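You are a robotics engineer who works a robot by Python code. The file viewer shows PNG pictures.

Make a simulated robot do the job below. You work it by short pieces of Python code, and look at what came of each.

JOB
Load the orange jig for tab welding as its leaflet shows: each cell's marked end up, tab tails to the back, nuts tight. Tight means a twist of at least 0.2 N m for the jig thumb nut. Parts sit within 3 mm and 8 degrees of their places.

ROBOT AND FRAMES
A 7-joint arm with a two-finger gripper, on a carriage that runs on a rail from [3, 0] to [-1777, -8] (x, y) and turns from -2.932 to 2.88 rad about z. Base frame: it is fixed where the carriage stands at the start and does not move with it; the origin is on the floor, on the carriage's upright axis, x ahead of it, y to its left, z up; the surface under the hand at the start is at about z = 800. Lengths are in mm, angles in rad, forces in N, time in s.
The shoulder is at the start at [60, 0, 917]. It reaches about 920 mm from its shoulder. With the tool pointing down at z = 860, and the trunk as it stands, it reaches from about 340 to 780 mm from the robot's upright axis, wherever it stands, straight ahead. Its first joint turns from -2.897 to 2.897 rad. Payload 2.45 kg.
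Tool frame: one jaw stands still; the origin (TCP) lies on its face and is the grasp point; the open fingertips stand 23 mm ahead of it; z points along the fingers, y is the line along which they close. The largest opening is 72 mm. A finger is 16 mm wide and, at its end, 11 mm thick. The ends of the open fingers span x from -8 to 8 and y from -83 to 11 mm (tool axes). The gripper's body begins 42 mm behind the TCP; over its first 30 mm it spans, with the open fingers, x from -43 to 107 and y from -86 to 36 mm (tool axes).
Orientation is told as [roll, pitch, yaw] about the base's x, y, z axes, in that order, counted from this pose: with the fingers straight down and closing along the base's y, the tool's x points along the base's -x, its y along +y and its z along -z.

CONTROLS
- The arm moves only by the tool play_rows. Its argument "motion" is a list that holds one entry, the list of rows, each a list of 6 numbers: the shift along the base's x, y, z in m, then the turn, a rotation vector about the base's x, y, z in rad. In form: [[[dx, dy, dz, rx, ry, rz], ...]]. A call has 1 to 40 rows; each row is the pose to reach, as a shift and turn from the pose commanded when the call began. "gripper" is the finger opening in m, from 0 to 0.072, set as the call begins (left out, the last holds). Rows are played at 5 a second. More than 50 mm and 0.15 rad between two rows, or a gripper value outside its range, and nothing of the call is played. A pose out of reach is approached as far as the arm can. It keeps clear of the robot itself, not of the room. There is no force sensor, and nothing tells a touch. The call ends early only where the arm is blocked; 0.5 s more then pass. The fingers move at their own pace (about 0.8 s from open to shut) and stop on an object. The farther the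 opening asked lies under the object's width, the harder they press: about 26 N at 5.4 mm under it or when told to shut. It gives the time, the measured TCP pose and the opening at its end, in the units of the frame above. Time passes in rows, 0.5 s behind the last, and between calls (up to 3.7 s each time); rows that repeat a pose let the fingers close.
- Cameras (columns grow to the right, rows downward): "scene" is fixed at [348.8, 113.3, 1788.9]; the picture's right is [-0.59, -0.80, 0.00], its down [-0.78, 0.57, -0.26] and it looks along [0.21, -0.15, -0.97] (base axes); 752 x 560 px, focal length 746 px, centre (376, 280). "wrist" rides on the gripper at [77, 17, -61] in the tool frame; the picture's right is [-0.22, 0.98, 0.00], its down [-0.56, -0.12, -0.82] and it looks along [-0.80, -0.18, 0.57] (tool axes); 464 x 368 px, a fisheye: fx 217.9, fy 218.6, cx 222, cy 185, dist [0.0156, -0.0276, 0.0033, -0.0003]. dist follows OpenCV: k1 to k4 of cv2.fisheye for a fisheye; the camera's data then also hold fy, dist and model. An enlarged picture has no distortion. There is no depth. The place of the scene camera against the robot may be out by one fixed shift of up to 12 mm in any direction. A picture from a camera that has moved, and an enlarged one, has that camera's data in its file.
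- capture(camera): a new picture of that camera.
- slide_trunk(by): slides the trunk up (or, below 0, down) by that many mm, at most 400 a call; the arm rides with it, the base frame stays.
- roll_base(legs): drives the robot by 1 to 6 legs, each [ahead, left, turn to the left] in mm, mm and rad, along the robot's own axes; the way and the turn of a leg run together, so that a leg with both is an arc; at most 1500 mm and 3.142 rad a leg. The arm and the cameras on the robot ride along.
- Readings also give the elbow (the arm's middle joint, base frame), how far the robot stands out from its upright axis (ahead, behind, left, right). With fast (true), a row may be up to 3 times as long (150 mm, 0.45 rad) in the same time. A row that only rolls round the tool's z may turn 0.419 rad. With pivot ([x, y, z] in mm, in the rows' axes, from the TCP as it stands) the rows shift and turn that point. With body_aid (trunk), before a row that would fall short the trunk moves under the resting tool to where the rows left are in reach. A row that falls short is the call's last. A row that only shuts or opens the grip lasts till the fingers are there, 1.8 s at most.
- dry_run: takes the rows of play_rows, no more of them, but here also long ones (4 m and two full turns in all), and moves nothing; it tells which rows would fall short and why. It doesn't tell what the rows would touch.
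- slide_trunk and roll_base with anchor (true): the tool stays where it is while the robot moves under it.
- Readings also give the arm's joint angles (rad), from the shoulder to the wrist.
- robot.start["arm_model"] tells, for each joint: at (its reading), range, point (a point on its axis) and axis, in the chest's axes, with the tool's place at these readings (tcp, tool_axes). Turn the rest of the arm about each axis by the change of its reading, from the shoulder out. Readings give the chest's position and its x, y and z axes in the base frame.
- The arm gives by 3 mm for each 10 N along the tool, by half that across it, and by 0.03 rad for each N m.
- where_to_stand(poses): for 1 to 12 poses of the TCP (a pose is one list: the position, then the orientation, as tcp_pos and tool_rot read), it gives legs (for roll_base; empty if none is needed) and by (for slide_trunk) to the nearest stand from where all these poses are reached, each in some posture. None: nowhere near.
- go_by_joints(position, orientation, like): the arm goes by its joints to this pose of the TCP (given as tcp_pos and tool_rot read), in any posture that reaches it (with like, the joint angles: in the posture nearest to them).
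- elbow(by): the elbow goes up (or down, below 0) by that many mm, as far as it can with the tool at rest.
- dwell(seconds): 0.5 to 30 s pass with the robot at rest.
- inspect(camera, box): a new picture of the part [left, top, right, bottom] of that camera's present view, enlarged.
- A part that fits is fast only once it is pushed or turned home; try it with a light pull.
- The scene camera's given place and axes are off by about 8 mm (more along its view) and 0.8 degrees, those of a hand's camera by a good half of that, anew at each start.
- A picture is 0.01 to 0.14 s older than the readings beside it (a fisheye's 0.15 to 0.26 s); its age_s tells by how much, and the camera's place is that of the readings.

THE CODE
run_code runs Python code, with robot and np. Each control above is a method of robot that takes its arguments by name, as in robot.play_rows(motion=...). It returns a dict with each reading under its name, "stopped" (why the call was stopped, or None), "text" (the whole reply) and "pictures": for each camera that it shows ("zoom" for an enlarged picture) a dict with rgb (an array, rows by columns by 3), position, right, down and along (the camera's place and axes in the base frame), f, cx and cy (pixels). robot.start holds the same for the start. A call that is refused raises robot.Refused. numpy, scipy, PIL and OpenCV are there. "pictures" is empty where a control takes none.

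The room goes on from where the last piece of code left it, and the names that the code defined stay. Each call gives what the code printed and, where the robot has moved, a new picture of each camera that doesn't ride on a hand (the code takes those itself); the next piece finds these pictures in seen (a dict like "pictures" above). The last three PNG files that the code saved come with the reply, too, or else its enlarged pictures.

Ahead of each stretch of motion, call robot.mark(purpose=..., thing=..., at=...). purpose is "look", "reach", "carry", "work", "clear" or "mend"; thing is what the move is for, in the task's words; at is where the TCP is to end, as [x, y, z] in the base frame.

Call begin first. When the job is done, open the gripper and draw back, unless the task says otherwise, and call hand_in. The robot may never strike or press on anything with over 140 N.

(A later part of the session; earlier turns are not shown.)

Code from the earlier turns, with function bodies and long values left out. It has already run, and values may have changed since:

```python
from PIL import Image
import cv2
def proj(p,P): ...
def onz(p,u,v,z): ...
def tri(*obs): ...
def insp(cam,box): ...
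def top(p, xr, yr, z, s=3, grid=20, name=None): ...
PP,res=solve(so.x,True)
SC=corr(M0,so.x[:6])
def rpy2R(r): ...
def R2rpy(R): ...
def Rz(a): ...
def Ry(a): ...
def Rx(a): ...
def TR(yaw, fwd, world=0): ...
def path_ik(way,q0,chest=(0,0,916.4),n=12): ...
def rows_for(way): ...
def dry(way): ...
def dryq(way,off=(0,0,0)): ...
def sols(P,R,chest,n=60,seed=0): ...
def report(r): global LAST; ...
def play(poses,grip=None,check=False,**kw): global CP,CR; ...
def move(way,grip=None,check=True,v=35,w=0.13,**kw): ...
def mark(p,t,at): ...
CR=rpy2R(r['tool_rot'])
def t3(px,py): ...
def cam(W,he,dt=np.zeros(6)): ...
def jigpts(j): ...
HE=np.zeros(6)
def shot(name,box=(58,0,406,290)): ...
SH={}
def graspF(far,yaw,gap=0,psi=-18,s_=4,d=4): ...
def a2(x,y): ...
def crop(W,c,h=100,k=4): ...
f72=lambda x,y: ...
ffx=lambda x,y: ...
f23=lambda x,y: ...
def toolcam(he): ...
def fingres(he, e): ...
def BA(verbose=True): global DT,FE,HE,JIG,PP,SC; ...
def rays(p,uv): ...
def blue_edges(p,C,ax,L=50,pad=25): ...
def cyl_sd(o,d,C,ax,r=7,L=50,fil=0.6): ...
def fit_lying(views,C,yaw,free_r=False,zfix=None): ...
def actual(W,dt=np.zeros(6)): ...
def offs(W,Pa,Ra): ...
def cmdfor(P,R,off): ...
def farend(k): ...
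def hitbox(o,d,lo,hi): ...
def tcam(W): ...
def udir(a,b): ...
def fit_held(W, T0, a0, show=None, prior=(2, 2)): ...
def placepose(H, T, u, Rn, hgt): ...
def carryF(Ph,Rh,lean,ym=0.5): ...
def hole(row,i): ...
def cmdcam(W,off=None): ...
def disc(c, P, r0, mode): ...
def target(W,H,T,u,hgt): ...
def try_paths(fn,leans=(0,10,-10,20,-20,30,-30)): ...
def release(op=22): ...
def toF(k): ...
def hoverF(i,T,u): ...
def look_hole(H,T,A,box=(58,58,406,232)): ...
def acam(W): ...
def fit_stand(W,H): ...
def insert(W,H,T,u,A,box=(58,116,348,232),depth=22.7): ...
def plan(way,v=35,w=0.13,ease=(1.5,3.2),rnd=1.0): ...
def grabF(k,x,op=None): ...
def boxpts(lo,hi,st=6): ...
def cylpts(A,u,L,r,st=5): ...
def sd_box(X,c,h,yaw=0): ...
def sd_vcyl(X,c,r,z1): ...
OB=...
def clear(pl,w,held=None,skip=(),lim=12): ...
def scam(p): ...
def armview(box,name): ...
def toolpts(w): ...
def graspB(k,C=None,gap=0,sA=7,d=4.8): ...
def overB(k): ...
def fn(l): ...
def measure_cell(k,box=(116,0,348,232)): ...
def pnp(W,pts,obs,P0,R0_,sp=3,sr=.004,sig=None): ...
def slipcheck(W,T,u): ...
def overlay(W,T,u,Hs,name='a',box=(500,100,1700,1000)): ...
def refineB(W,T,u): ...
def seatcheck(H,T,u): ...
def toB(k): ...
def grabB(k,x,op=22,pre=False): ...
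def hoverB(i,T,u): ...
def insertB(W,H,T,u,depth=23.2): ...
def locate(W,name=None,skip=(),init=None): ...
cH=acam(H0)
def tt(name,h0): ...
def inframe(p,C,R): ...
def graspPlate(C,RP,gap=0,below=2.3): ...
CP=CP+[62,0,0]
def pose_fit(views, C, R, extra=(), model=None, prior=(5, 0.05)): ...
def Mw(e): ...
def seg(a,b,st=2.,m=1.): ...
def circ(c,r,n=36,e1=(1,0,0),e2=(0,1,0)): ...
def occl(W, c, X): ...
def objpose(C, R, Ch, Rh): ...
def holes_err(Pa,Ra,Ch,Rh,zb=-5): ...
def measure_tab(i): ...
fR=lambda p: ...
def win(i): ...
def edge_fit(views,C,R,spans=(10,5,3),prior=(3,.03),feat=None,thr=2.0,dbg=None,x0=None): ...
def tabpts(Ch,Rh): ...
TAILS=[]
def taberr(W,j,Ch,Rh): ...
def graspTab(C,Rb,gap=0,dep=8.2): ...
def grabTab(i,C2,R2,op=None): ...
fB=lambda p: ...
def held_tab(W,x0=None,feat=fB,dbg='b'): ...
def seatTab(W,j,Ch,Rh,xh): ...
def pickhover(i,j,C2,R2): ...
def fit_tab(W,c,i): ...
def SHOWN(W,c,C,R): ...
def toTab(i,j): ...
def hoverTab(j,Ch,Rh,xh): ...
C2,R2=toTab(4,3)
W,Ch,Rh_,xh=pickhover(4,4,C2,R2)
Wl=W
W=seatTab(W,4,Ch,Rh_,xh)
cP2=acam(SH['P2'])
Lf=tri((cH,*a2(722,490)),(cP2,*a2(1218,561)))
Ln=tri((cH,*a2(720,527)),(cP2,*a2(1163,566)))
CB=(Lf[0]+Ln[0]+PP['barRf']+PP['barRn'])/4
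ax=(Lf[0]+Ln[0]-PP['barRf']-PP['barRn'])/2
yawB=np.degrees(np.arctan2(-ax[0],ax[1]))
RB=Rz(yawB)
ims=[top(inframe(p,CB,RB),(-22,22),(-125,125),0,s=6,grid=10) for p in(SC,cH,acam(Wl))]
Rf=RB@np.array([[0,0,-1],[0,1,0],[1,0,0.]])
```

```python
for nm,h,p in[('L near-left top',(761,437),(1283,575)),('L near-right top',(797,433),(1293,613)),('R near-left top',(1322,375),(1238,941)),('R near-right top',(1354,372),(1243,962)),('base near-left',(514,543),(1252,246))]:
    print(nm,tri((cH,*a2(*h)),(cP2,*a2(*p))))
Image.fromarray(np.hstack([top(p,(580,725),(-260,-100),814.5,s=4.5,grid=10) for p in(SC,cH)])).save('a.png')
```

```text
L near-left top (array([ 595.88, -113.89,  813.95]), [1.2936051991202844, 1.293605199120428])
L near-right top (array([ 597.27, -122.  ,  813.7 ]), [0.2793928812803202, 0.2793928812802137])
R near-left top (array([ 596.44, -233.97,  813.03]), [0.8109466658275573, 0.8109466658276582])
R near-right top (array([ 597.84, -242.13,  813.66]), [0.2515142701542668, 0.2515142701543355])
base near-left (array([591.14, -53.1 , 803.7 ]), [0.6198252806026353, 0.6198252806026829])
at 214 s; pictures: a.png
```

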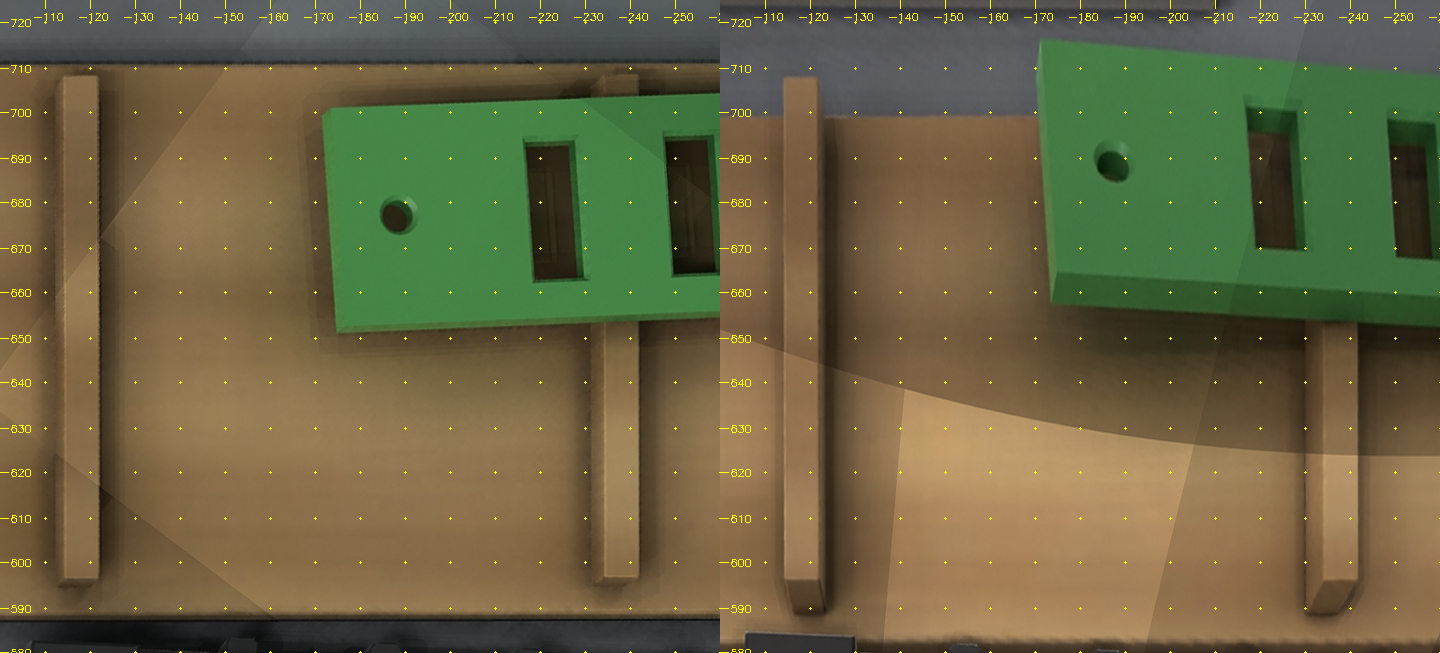

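```python
OB['wood']=lambda X:sd_box(X,[652,-178,802],[61,125.5,2.5])
OB['rails']=lambda X:np.minimum(sd_box(X,[652.3,-118,809.5],[56,4,5]),sd_box(X,[652.3,-238,809.5],[56,4,5]))
OB['blue']=lambda X:sd_box(X,[480,-273,802],[72,53,3],-6.1)
OB['nuts']=lambda X:np.minimum(sd_vcyl(X,PP['nut1'],13,820),sd_vcyl(X,PP['nut2'],13,820))
OB['table']=lambda X:sd_box(X,[800,0,699.8],[428,1500,100])
OBbar=OB.pop('bar')
barpts=np.vstack([boxpts([-5,-88,-5],[5,88,5],4),boxpts([-9,88,-5],[9,112,5],4),boxpts([-9,-112,-5],[9,-88,5],4)]+[boxpts([-5,y-3.5,-10],[5,y+3.5,-5],3) for y in(-64,-32,0,32,64)])
CBc=CB+RB@[.3,0,-9];RBl=RB@Ry(-90)
def graspBar(C,Rw,gap=0):
    R=Rw@TR(-90,0);return C+Rw@[5+gap,-16,-1.5]-R@[0,0,23],R
Pg,Rg=graspBar(CBc,RB);Cb=Rg.T@(CBc-Pg);Rb_=Rg.T@RBl;print(Pg,Cb)
def static(P,R,w,held=None,lim=20):
    parts=toolpts(w)
    if held is not None: parts['held']=held
    print({(pn,on):round(float(f(X@R.T+P).min()),1) for pn,X in parts.items() for on,f in OB.items() if f(X@R.T+P).min()<lim})
static(Pg,Rg,17)
heldbar=Cb+barpts@Rb_.T
def restpose(psi,yaw,Cb,xE=683):
    R=TR(90,psi,yaw);E=np.array([xE,-178+0,814.5])+Rz(yaw)@[0,1.1,0]+[0,5*np.tan(np.radians(yaw)),0]
    return E-R@[Cb[0]-16,Cb[1]+5,Cb[2]+5],R
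for psi in(55,58,61):
    Pr,Rr=restpose(psi,17,Cb);print(psi,Pr);static(Pr,Rr,10,heldbar)
Pr,Rr=restpose(58,17,Cb)
for mid in(0,):
    print(dryq([(Pg+[0,0,25],Rg),(Pg,Rg),(Pg+[0,0,60],Rg),(np.array([610,-215,945]),TR(-30,0)),(np.array([635,-200,945]),TR(45,10)),(np.array([650,-190,915]),TR(90,40,17)),(Pr+[0,0,30],Rr),(Pr,Rr),(Pr+[-15,-5,0],Rr),(Pr+[-15,-5,40],Rr),(np.array([672,-180,870]),TR(90,0,17)),(np.array([672,-180,840]),TR(90,0,17)),(np.array([495,-52,930]),TR(90,0))]))
```

```text
[ 577.05 -234.23  829.79] [16.  -5.  21.5]
{('fing', 'table'): 7.0, ('fing', 'wood'): 3.1, ('fing', 'blue'): 1.8, ('fing', 'rails'): 7.8, ('body', 'posts'): 17.2, ('body', 'gplate'): 9.2}
55 [ 661.92 -181.77  829.7 ]
{('fing', 'table'): 7.3, ('fing', 'wood'): 2.6, ('body', 'wood'): 16.5, ('body', 'rails'): 6.5, ('wrist', 'gplate'): 18.7, ('held', 'table'): 10.6, ('held', 'wood'): 5.9, ('held', 'rails'): 0.0}
58 [ 661.19 -181.99  828.54]
{('fing', 'table'): 6.8, ('fing', 'wood'): 2.1, ('body', 'table'): 17.1, ('body', 'wood'): 12.4, ('body', 'rails'): 2.4, ('wrist', 'posts'): 16.0, ('wrist', 'gplate'): 13.0, ('held', 'table'): 10.5, ('held', 'wood'): 5.8, ('held', 'rails'): 0.0}
61 [ 660.51 -182.2   827.35]
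{('fing', 'table'): 6.3, ('fing', 'wood'): 1.6, ('body', 'table'): 12.9, ('body', 'wood'): 8.2, ('body', 'rails'): -1.8, ('wrist', 'posts'): 11.7, ('wrist', 'gplate'): 8.1, ('wrist', 'rails'): 18.4, ('held', 'table'): 10.3, ('held', 'wood'): 5.6, ('held', 'rails'): 0.0}
every row is in reach
at 214 s; pictures: scene
```

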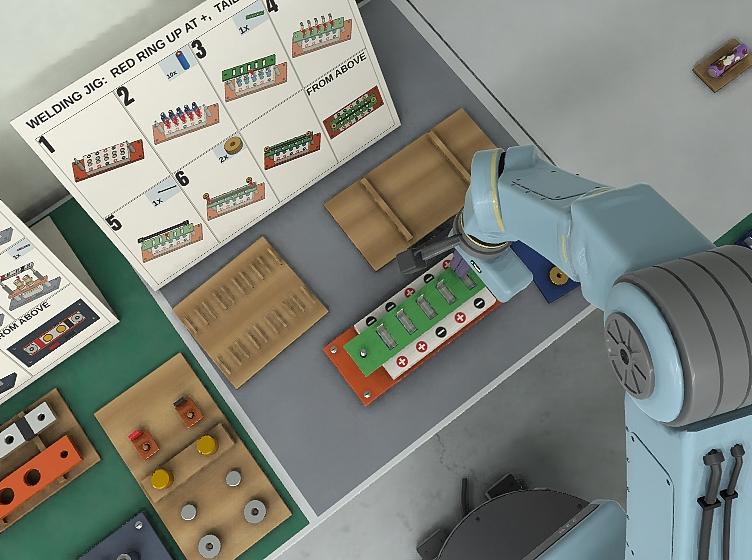

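```python
mark('clear','tab',CP+[2,0,15]);play([(CP,CR)],grip=17);TAILS.append(4)
P,R=graspBar(CBc,RB,gap=2.5);P=P+[0,0,16]
pl=plan([(CP+[1.5,0,3],CR,4),(CP+[3,-2,26],CR,20),(np.array([560,-205,912]),R),(P+[0,0,30],R),(P,R,12)]);o=clear(pl,17,lim=15)
mark('reach','clamp bar',Pg);play(pl,check=True)
W=shot('b0',(116,0,348,290));c=cmdcam(W)
Image.fromarray(np.clip(W['rgb'][0:1450,580:1740].astype(float)*1.3,0,255).astype(np.uint8)).save('a.png')
Image.fromarray(np.clip(top(inframe(c,CBc,RB),(-25,25),(-120,70),5,s=7,grid=10).astype(float)*1.5,0,255).astype(np.uint8)).save('b.png')
z=scam(insp('scene',[340,235,510,385]));Image.fromarray(z['rgb']).save('c.png')
```

```text
t 214.5 stop None tcp [ 514.3 -134.1  894.4] dP [-0.93  0.39  1.37] dR(mrad) [7.02 0.58 3.62] grip 17.1 
  q [0.43 0.65 0.09 1.89 0.02 0.8  0.81] elb [310.6, -111.0, 1318.7] chest [-2.7, 0.2, 1017.6]
clearance {('fing', 'posts'): (6.7, 3), ('fing', 'cells'): (10.3, 0), ('fing', 'gplate'): (4.1, 0), ('fing', 'tails'): (0.1, 0), ('fing', 'rails'): (9.8, 10)} rows 11
t 216.9 stop None tcp [ 577.9 -235.9  846.1] dP [-1.65 -1.58  0.31] dR(mrad) [ 1.92 -2.08 -1.34] grip 17.1 
  q [ 0.39  0.87 -0.06  1.57 -0.14  0.82  0.91] elb [364.1, -129.0, 1253.1] chest [-2.7, 0.2, 1017.6]
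cam-derived dP [ 0.45 -1.55 -0.57] dR [ 2.86 -3.27 -2.59]
at 217 s; pictures: scene, a.png, b.png, c.png
```

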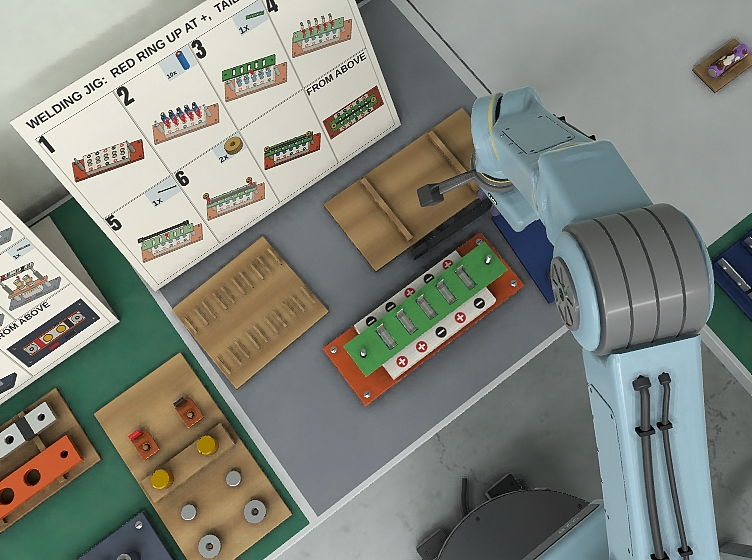

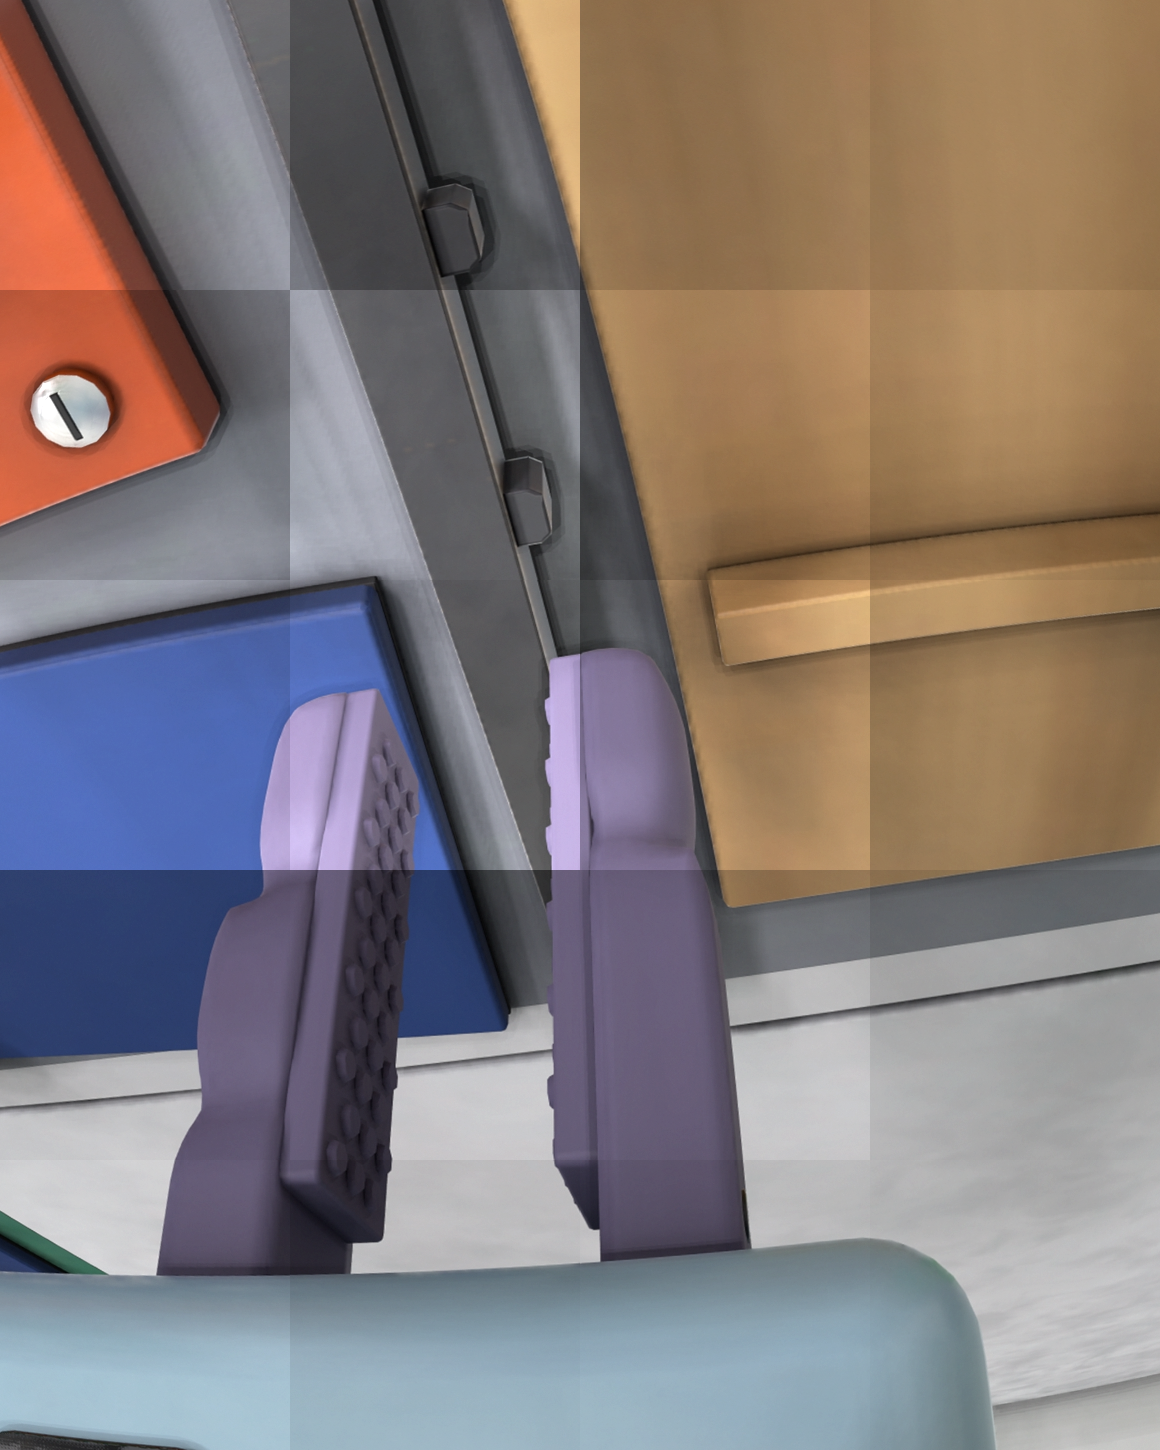

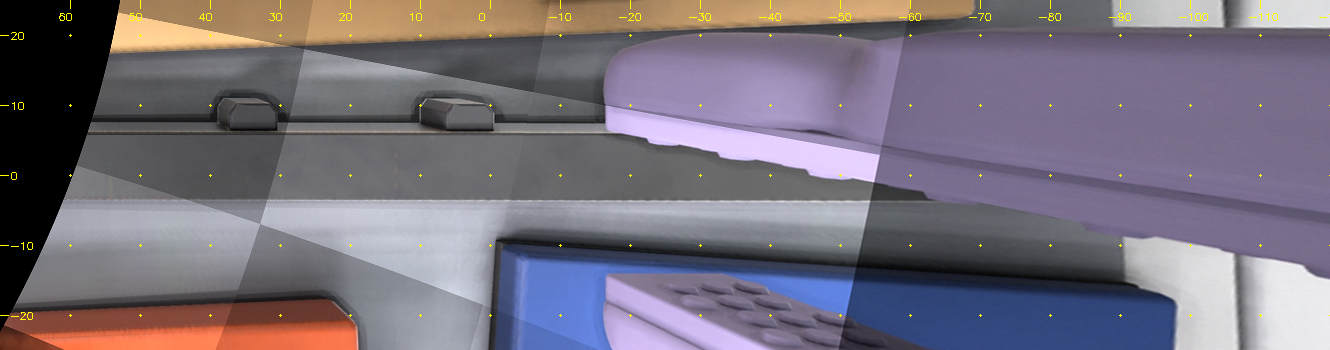

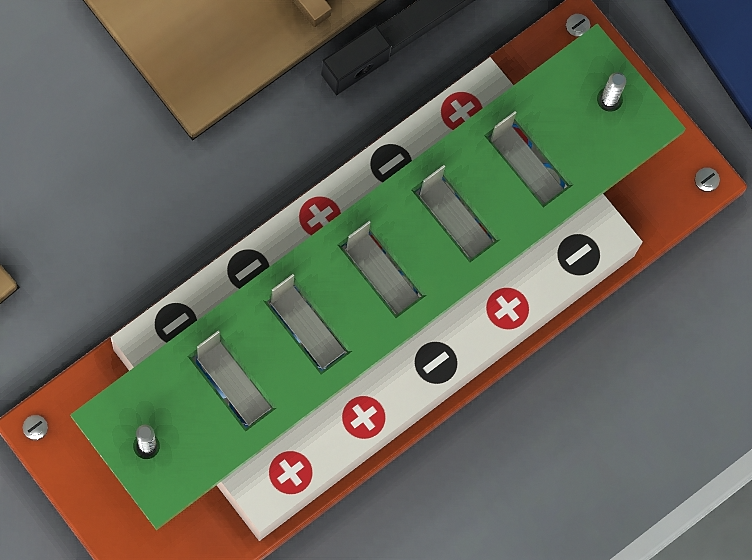

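```python
Cg=CBc+RB@[1.2,1.2,0]
P,R=graspBar(Cg,RB,gap=0.3)
mark('reach','clamp bar',P)
move([(P+RB@[1.6,0,8],R,7),(P,R,5)],check=False)
play([(CP,CR)]*2,grip=0)
W=shot('b1',(116,0,290,232));ct=tcam(W)
# view in the tool frame, on the plane of the bar's upper face
Rt=np.array([[0,1,0],[1,0,0],[0,0,-1.]])
ims=[top(inframe(ct,np.array([0,0,zz]),Rt),(-18,12),(-15,70),0,s=12,grid=5) for zz in(16.5,)]
Image.fromarray(np.clip(np.vstack(ims).astype(float)*1.5,0,255).astype(np.uint8)).save('b.png')
Image.fromarray(np.clip(W['rgb'][0:1160,580:1450].astype(float)*1.3,0,255).astype(np.uint8)).save('a.png')
```

```text
t 218.3 stop None tcp [ 578.9 -234.   829.5] dP [ 0.3  -0.92 -0.29] dR(mrad) [ 1.92 -2.08 -1.34] grip 17.1 
  q [ 0.39  0.9  -0.06  1.58 -0.12  0.78  0.92] elb [370.4, -127.9, 1241.4] chest [-2.7, 0.2, 1017.6]
t 219.3 stop None tcp [ 578.4 -233.8  829.4] dP [-0.2  -0.72 -0.39] dR(mrad) [ 1.92 -2.08 -1.34] grip 8.5 
  q [ 0.39  0.9  -0.06  1.58 -0.12  0.78  0.92] elb [370.4, -127.9, 1241.4] chest [-2.8, 0.2, 1017.6]
cam-derived dP [ 1.34 -1.41 -0.55] dR [ 4.11 -2.63 -2.86]
at 219 s; pictures: scene, b.png, a.png
```

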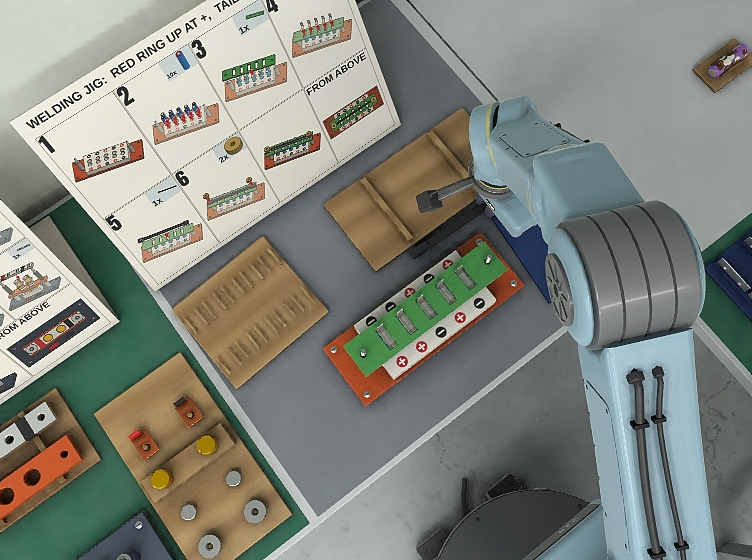

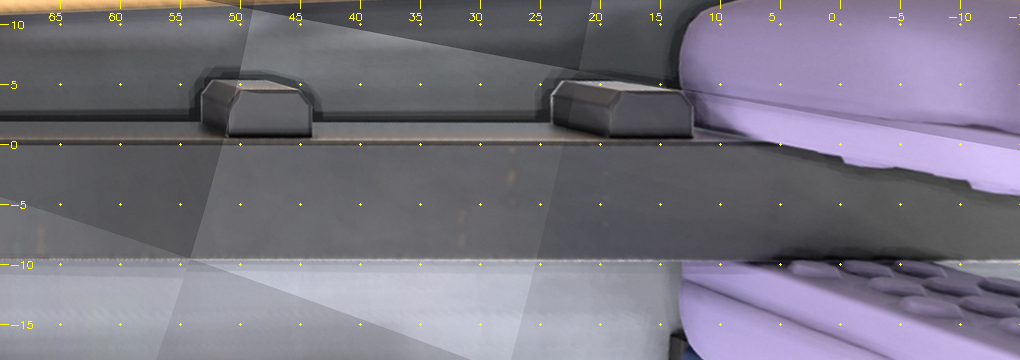

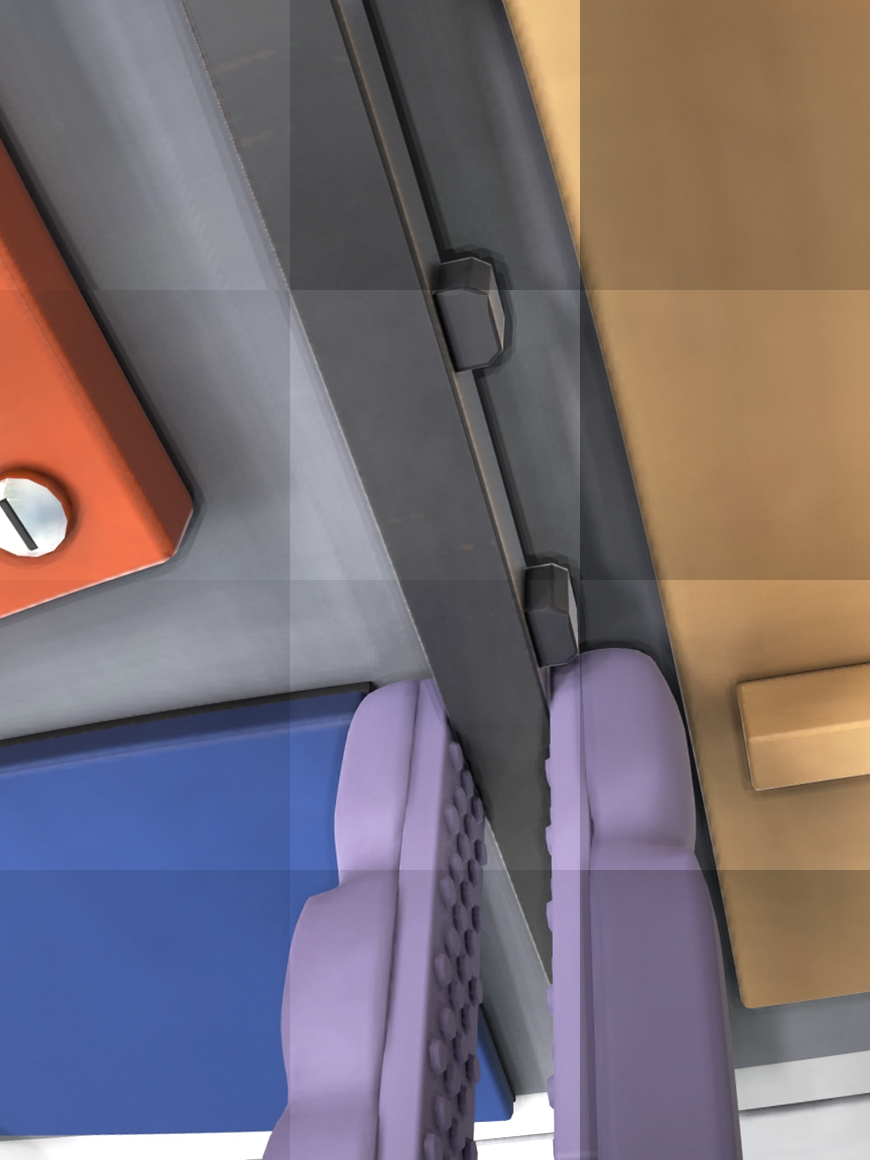

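```python
Cb=np.array([15.4,-4.7,20.7]);heldbar=Cb+barpts@Rb_.T
Pr,Rr=restpose(57,17,Cb);print(Pr)
way=[(CP+[0,0,45],CR,18),(np.array([612,-215,935]),TR(-45,0)),(np.array([635,-198,938]),TR(35,10)),(np.array([648,-188,905]),TR(90,35,15)),(Pr+[0,0,30],Rr),(Pr+[0,0,5],Rr,10)]
pl=plan(way,w=0.135);o=clear(pl,9,heldbar,lim=25);print(dryq(pl))
```

```text
[ 662.4  -182.25  828.75]
clearance {('fing', 'table'): (9.1, 0), ('fing', 'wood'): (4.4, 0), ('fing', 'blue'): (4.0, 0), ('fing', 'rails'): (6.2, 0), ('body', 'table'): (23.3, 34), ('body', 'posts'): (16.6, 1), ('body', 'wood'): (18.6, 34), ('body', 'gplate'): (10.2, 0), ('body', 'rails'): (8.6, 34), ('wrist', 'posts'): (21.3, 34), ('wrist', 'gplate'): (18.4, 34), ('held', 'table'): (2.4, 0), ('held', 'base'): (23.2, 0), ('held', 'posts'): (13.8, 12), ('held', 'wood'): (4.3, 0), ('held', 'blue'): (11.9, 0), ('held', 'gplate'): (18.1, 6), ('held', 'tails'): (16.7, 7), ('held', 'rails'): (5.0, 34)} rows 35
every row is in reach
at 219 s; pictures: scene
```

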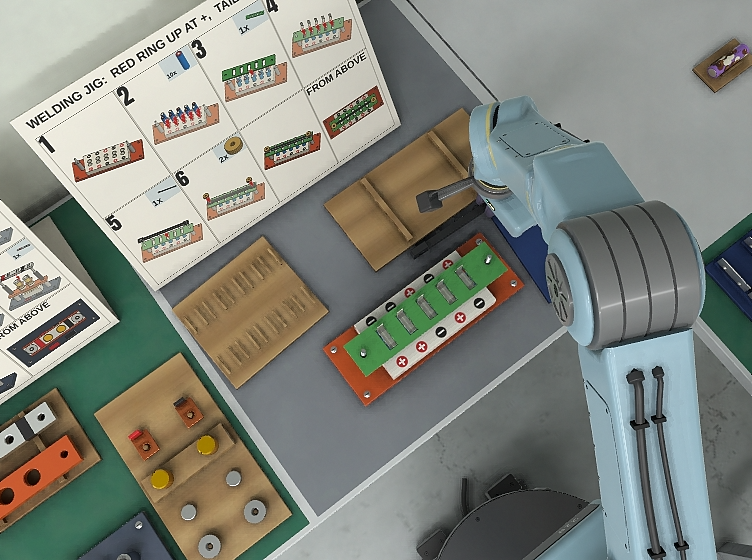

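```python
way=[(CP+[0,0,50],CR,20),(np.array([618,-215,942]),TR(-50,0)),(np.array([637,-198,942]),TR(35,10)),(np.array([648,-188,905]),TR(90,35,15)),(Pr+[0,0,30],Rr),(Pr+[0,0,5],Rr,10)]
pl=plan(way,w=0.135);o=clear(pl,9,heldbar,lim=20)
mark('carry','clamp bar',Pr);play(pl,check=True)
W=shot('b2',(58,0,406,290));c=cmdcam(W)
Image.fromarray(np.clip(W['rgb'][0:1450,290:2030].astype(float)*1.2,0,255).astype(np.uint8)).save('a.png')
z=scam(insp('scene',[330,80,530,260]));Image.fromarray(z['rgb']).save('b.png')
```

```text
clearance {('fing', 'table'): (9.3, 0), ('fing', 'wood'): (4.6, 0), ('fing', 'blue'): (4.3, 0), ('fing', 'rails'): (6.2, 0), ('body', 'posts'): (16.6, 0), ('body', 'wood'): (18.6, 34), ('body', 'gplate'): (10.4, 0), ('body', 'rails'): (8.6, 34), ('wrist', 'gplate'): (18.4, 34), ('held', 'table'): (2.6, 0), ('held', 'posts'): (19.1, 12), ('held', 'wood'): (4.4, 0), ('held', 'blue'): (12.0, 0), ('held', 'rails'): (5.0, 34)} rows 35
t 226.8 stop None tcp [ 661.6 -182.7  832.7] dP [-0.8  -0.45 -1.05] dR(mrad) [-3.03  3.09 -2.51] grip 8.5 
  q [ 0.84  1.05  0.55  1.79 -0.77 -0.46 -1.5 ] elb [321.3, -260.6, 1186.8] chest [-2.7, 0.2, 1017.6]
cam-derived dP [ 1.21 -1.38 -2.66] dR [-2.55  5.91 -4.95]
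at 227 s; pictures: scene, a.png, b.png
```

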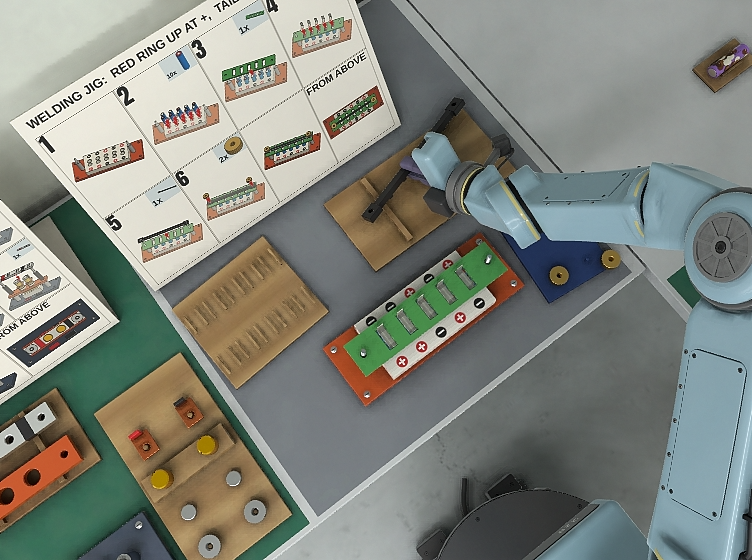

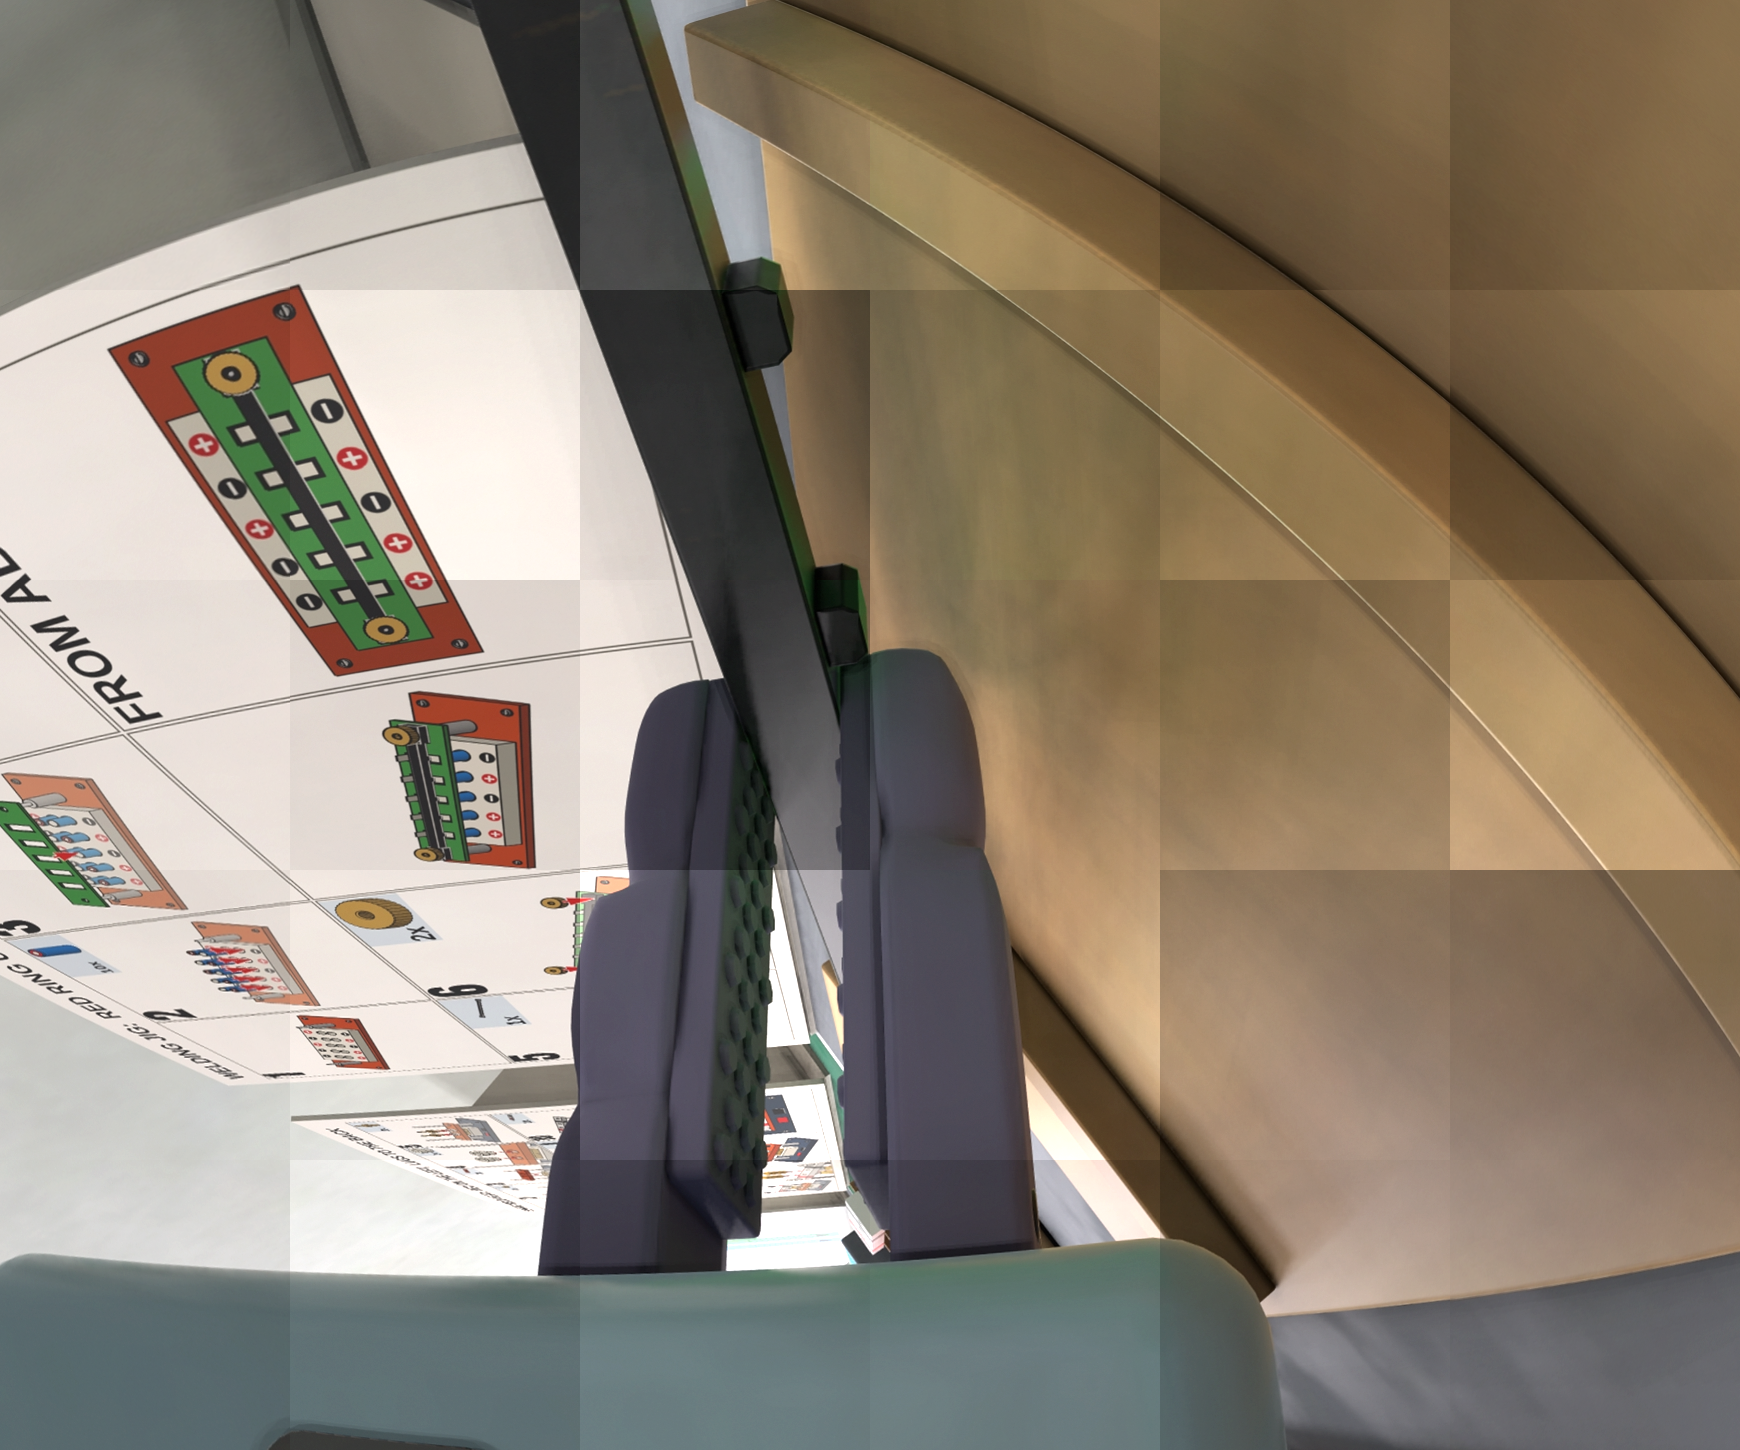

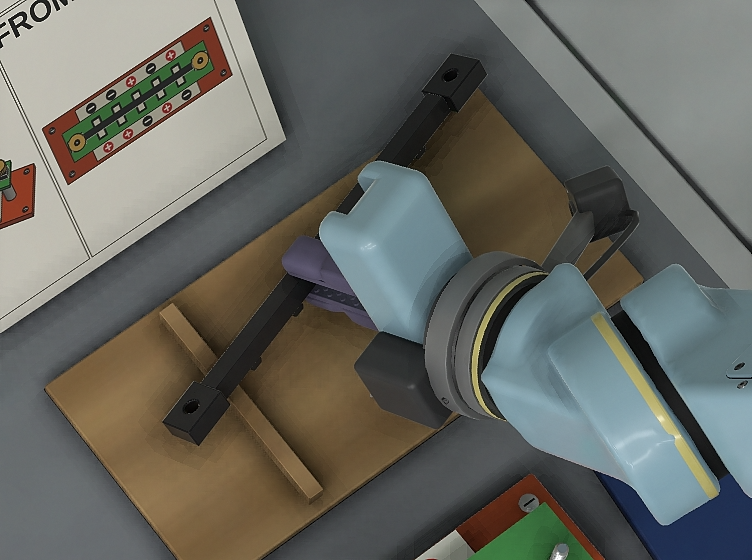

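```python
MR=np.vstack([seg((610,-234,814.5),(708,-234,814.5),2),seg((610,-241.7,814.4),(708,-241.7,814.4),2),seg((708,-242,814.5),(708,-234,814.5),.7),seg((610,-242,804.5),(700,-242,804.5),3),seg((600,-122,804.5),(660,-122,804.5),3)])
O=np.array([680,-230,814.5]);MRl=MR.copy();MRl[:,:3]-=O
C2,R2=edge_fit([(W,c,MRl)],O,np.eye(3),spans=(25,14,8,4),prior=(2,.004),thr=0.8,dbg='a')
print('rails seen offset',C2-O)
Pc,Rc=W['cmd']
for yb in(-48,78):
    E=Pc+Rc@np.array([Cb[0]-yb,Cb[1]+5,Cb[2]+5]);print(yb,'E',E,'above rail',E[2]-(C2+R2@(np.array([E[0],E[1],814.5])-O))[2])
im=W['rgb'].copy()
for a in[(5,5),(5,-5),(-5,-5)]:
    for q in proj(tcam(W),np.array([[x_,Cb[1]+a[0],Cb[2]+a[1]] for x_ in np.arange(10,70,2.)])): cv2.circle(im,(int(round(q[0])),int(round(q[1]))),1,(255,255,0),-1)
Image.fromarray(np.clip(im[0:800,700:1300].astype(float)*1.6,0,255).astype(np.uint8)).save('b.png')
```

```text
edge_fit d [ 6.52  3.05 -2.39] [23.89 -3.6   9.14] sd [0.47 0.17 0.19] [1.38 2.78 2.35] n 148 med px 0.55
rails seen offset [ 6.52  3.05 -2.39]
-48 E [ 701.39 -236.62  819.5 ] above rail 7.470612750460759
78 E [ 664.55 -116.13  819.5 ] above rail 4.731266812533818
at 227 s; pictures: a.png, b.png
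```

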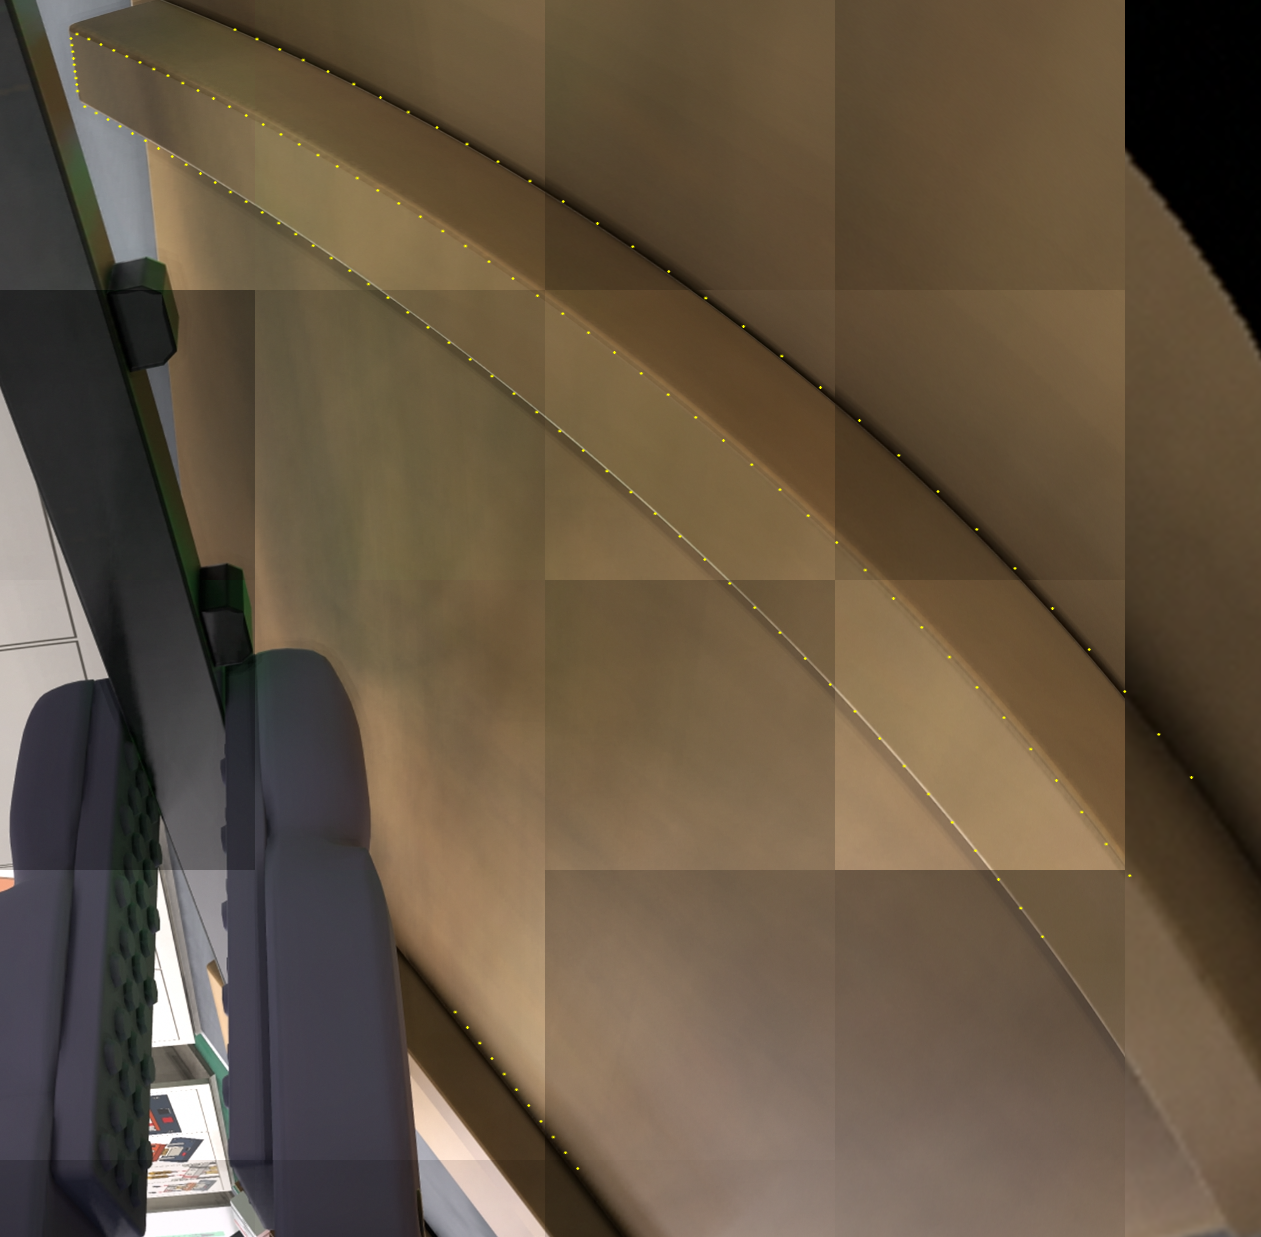

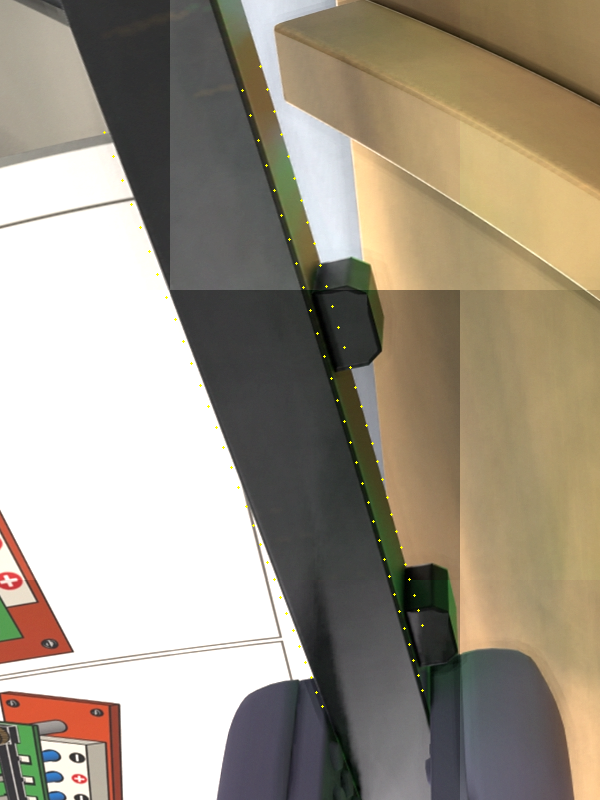

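```python
for q,yb in(((190,407),100),((450,75),-100)):
    X=Pc+Rc@np.array([Cb[0]-yb,Cb[1]-5,Cb[2]]);print(X,onz(z,*q,X[2])-X)
c=cam(W,HE)
print('reading',W['tool'][0]-Pc)
im=W['rgb'].copy()
for q in proj(c,MR[:,:3]): cv2.circle(im,(int(round(q[0])),int(round(q[1]))),2,(255,255,0),-1)
Image.fromarray(im[0:1400,900:2200]).save('a.png')
# rail edges as seen, cut with horizontal / vertical planes
for nm,pts in{'far top edge':[(697,102),(1000,290),(1300,545),(1600,860)],'near top edge':[(690,30),(1000,185),(1300,398),(1700,830)],'foot edge':[(790,0),(1160,186),(1450,402),(1700,655)]}.items():
    print(nm,[onz(c,*a2(*q),814.5 if 'top' in nm else 804.5).round(1).tolist() for q in pts])
print('base far edge',[onz(c,*a2(*q),804.5).round(1).tolist() for q in[(747,10),(763,150),(790,420)]],'left rail top',[onz(c,*a2(*q),814.5).round(1).tolist() for q in[(1030,1070),(1160,1230)]],'left rail foot',[onz(c,*a2(*q),804.5).round(1).tolist() for q in[(1015,950),(1275,1288)]])
print(c['position'])
```

```text
[659.32 -94.72 830.61] [-1.44  0.17  0.  ]
[ 717.79 -285.98  830.61] [-1.74  0.16  0.  ]
reading [ 0.2  -0.91 -1.85]
far top edge [[705.3, -236.7, 814.5], [669.3, -237.0, 814.5], [645.1, -236.4, 814.5], [623.3, -236.9, 814.5]]
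near top edge [[704.8, -243.8, 814.5], [670.0, -244.3, 814.5], [648.2, -244.3, 814.5], [621.5, -243.4, 814.5]]
foot edge [[706.2, -243.3, 804.5], [666.7, -243.3, 804.5], [644.8, -243.0, 804.5], [626.6, -242.7, 804.5]]
base far edge [[713.2, -240.4, 804.5], [712.9, -225.1, 804.5], [712.8, -188.3, 804.5]] left rail top [[644.8, -125.5, 814.5], [615.5, -128.7, 814.5]] left rail foot [[660.8, -123.8, 804.5], [597.2, -122.9, 804.5]]
[ 628.43 -277.2   853.73]
at 227 s; pictures: a.png
```

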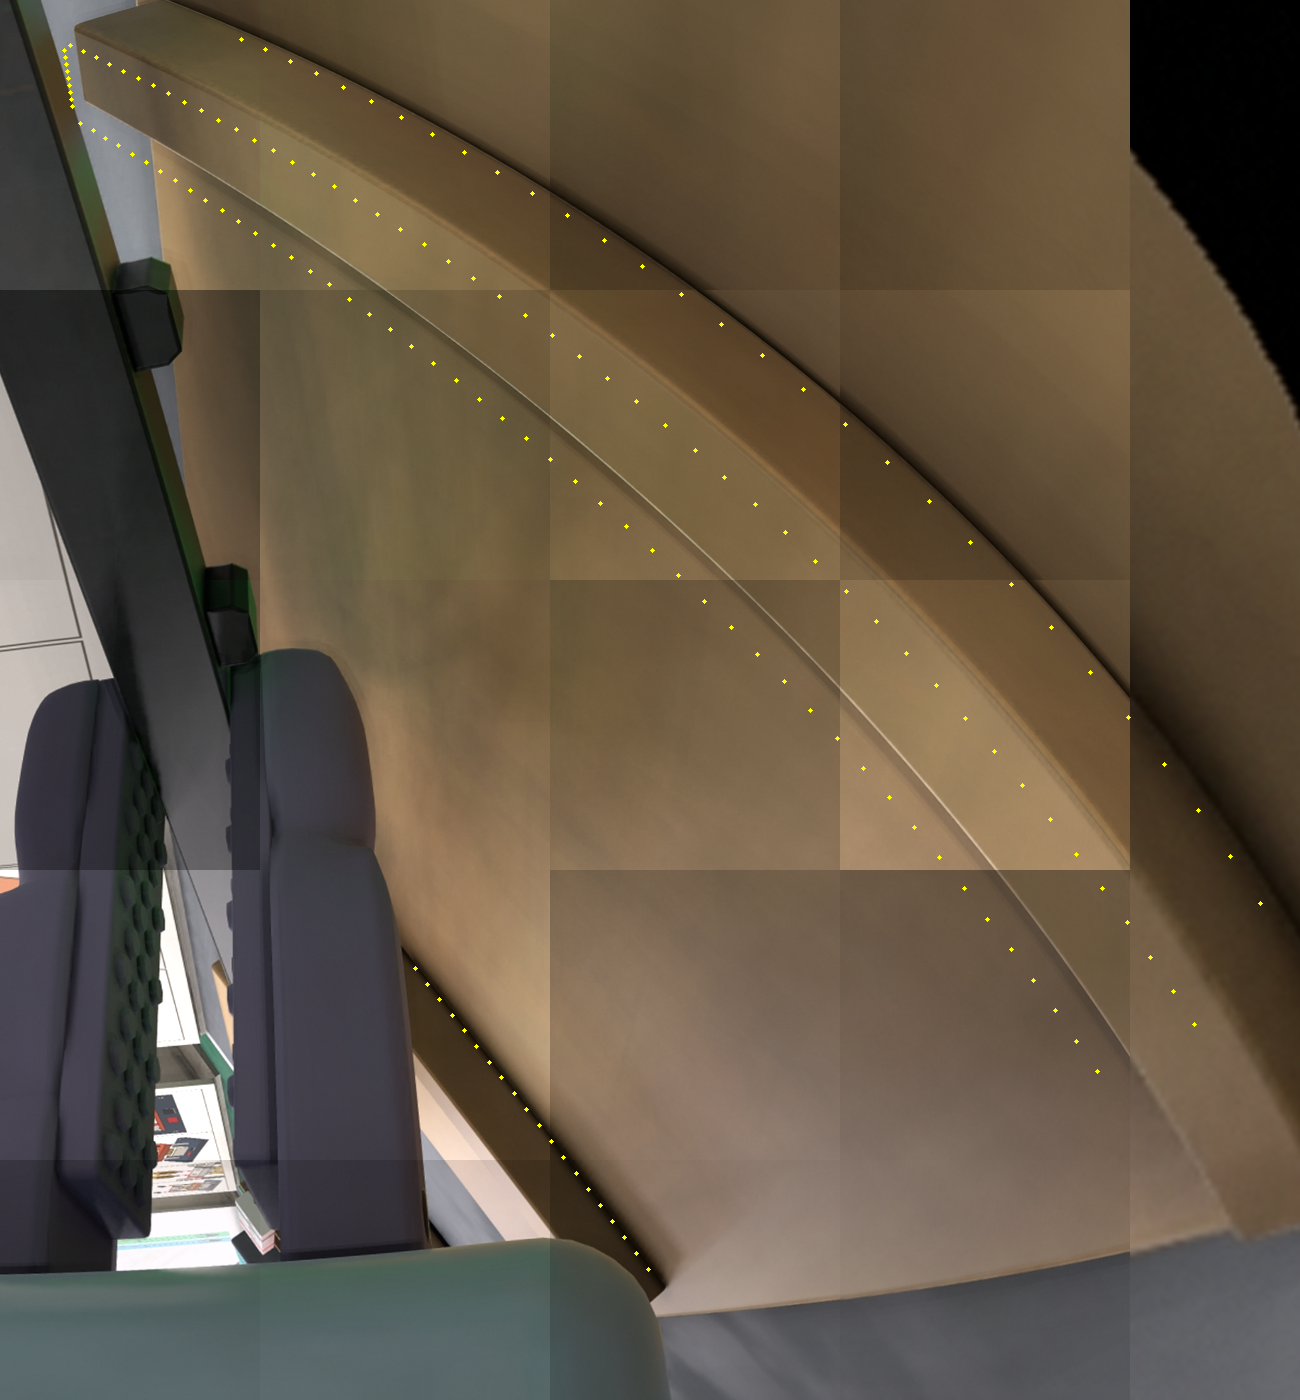

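```python
import inspect as _i
print(list(OB))
mark('carry','clamp bar',Pr)
r=play([(Pr+[0,0,2.0],Rr),(Pr+[0,0,0.3],Rr),(Pr,Rr)])
W=shot('rest0')
c=cam(W,HE)
Image.fromarray(W['rgb']).resize((1160,920)).save('a.png')
p=scam(insp('scene',[300,20,560,200]));print(proj(SC,np.array([683,-178,815.])),SC['rgb'].shape)
```

```text
['table', 'leaf', 'holder', 'base', 'posts', 'wood', 'tray', 'blue', 'cells', 'gplate', 'tails', 'rails', 'nuts']
t 227.7 stop None tcp [ 662.1 -182.8  829. ] dP [-0.3  -0.55  0.25] dR(mrad) [-2.45  1.18 -2.5 ] grip 8.5 
  q [ 0.84  1.06  0.55  1.79 -0.76 -0.47 -1.51] elb [318.4, -262.4, 1186.4] chest [-2.9, 0.3, 1017.7]
cam-derived dP [ 1.32  0.6  -0.34] dR [-3.77  2.37 -2.16]
[1603.92  707.93] (2280, 3120, 3)
at 228 s; pictures: scene, a.png
```

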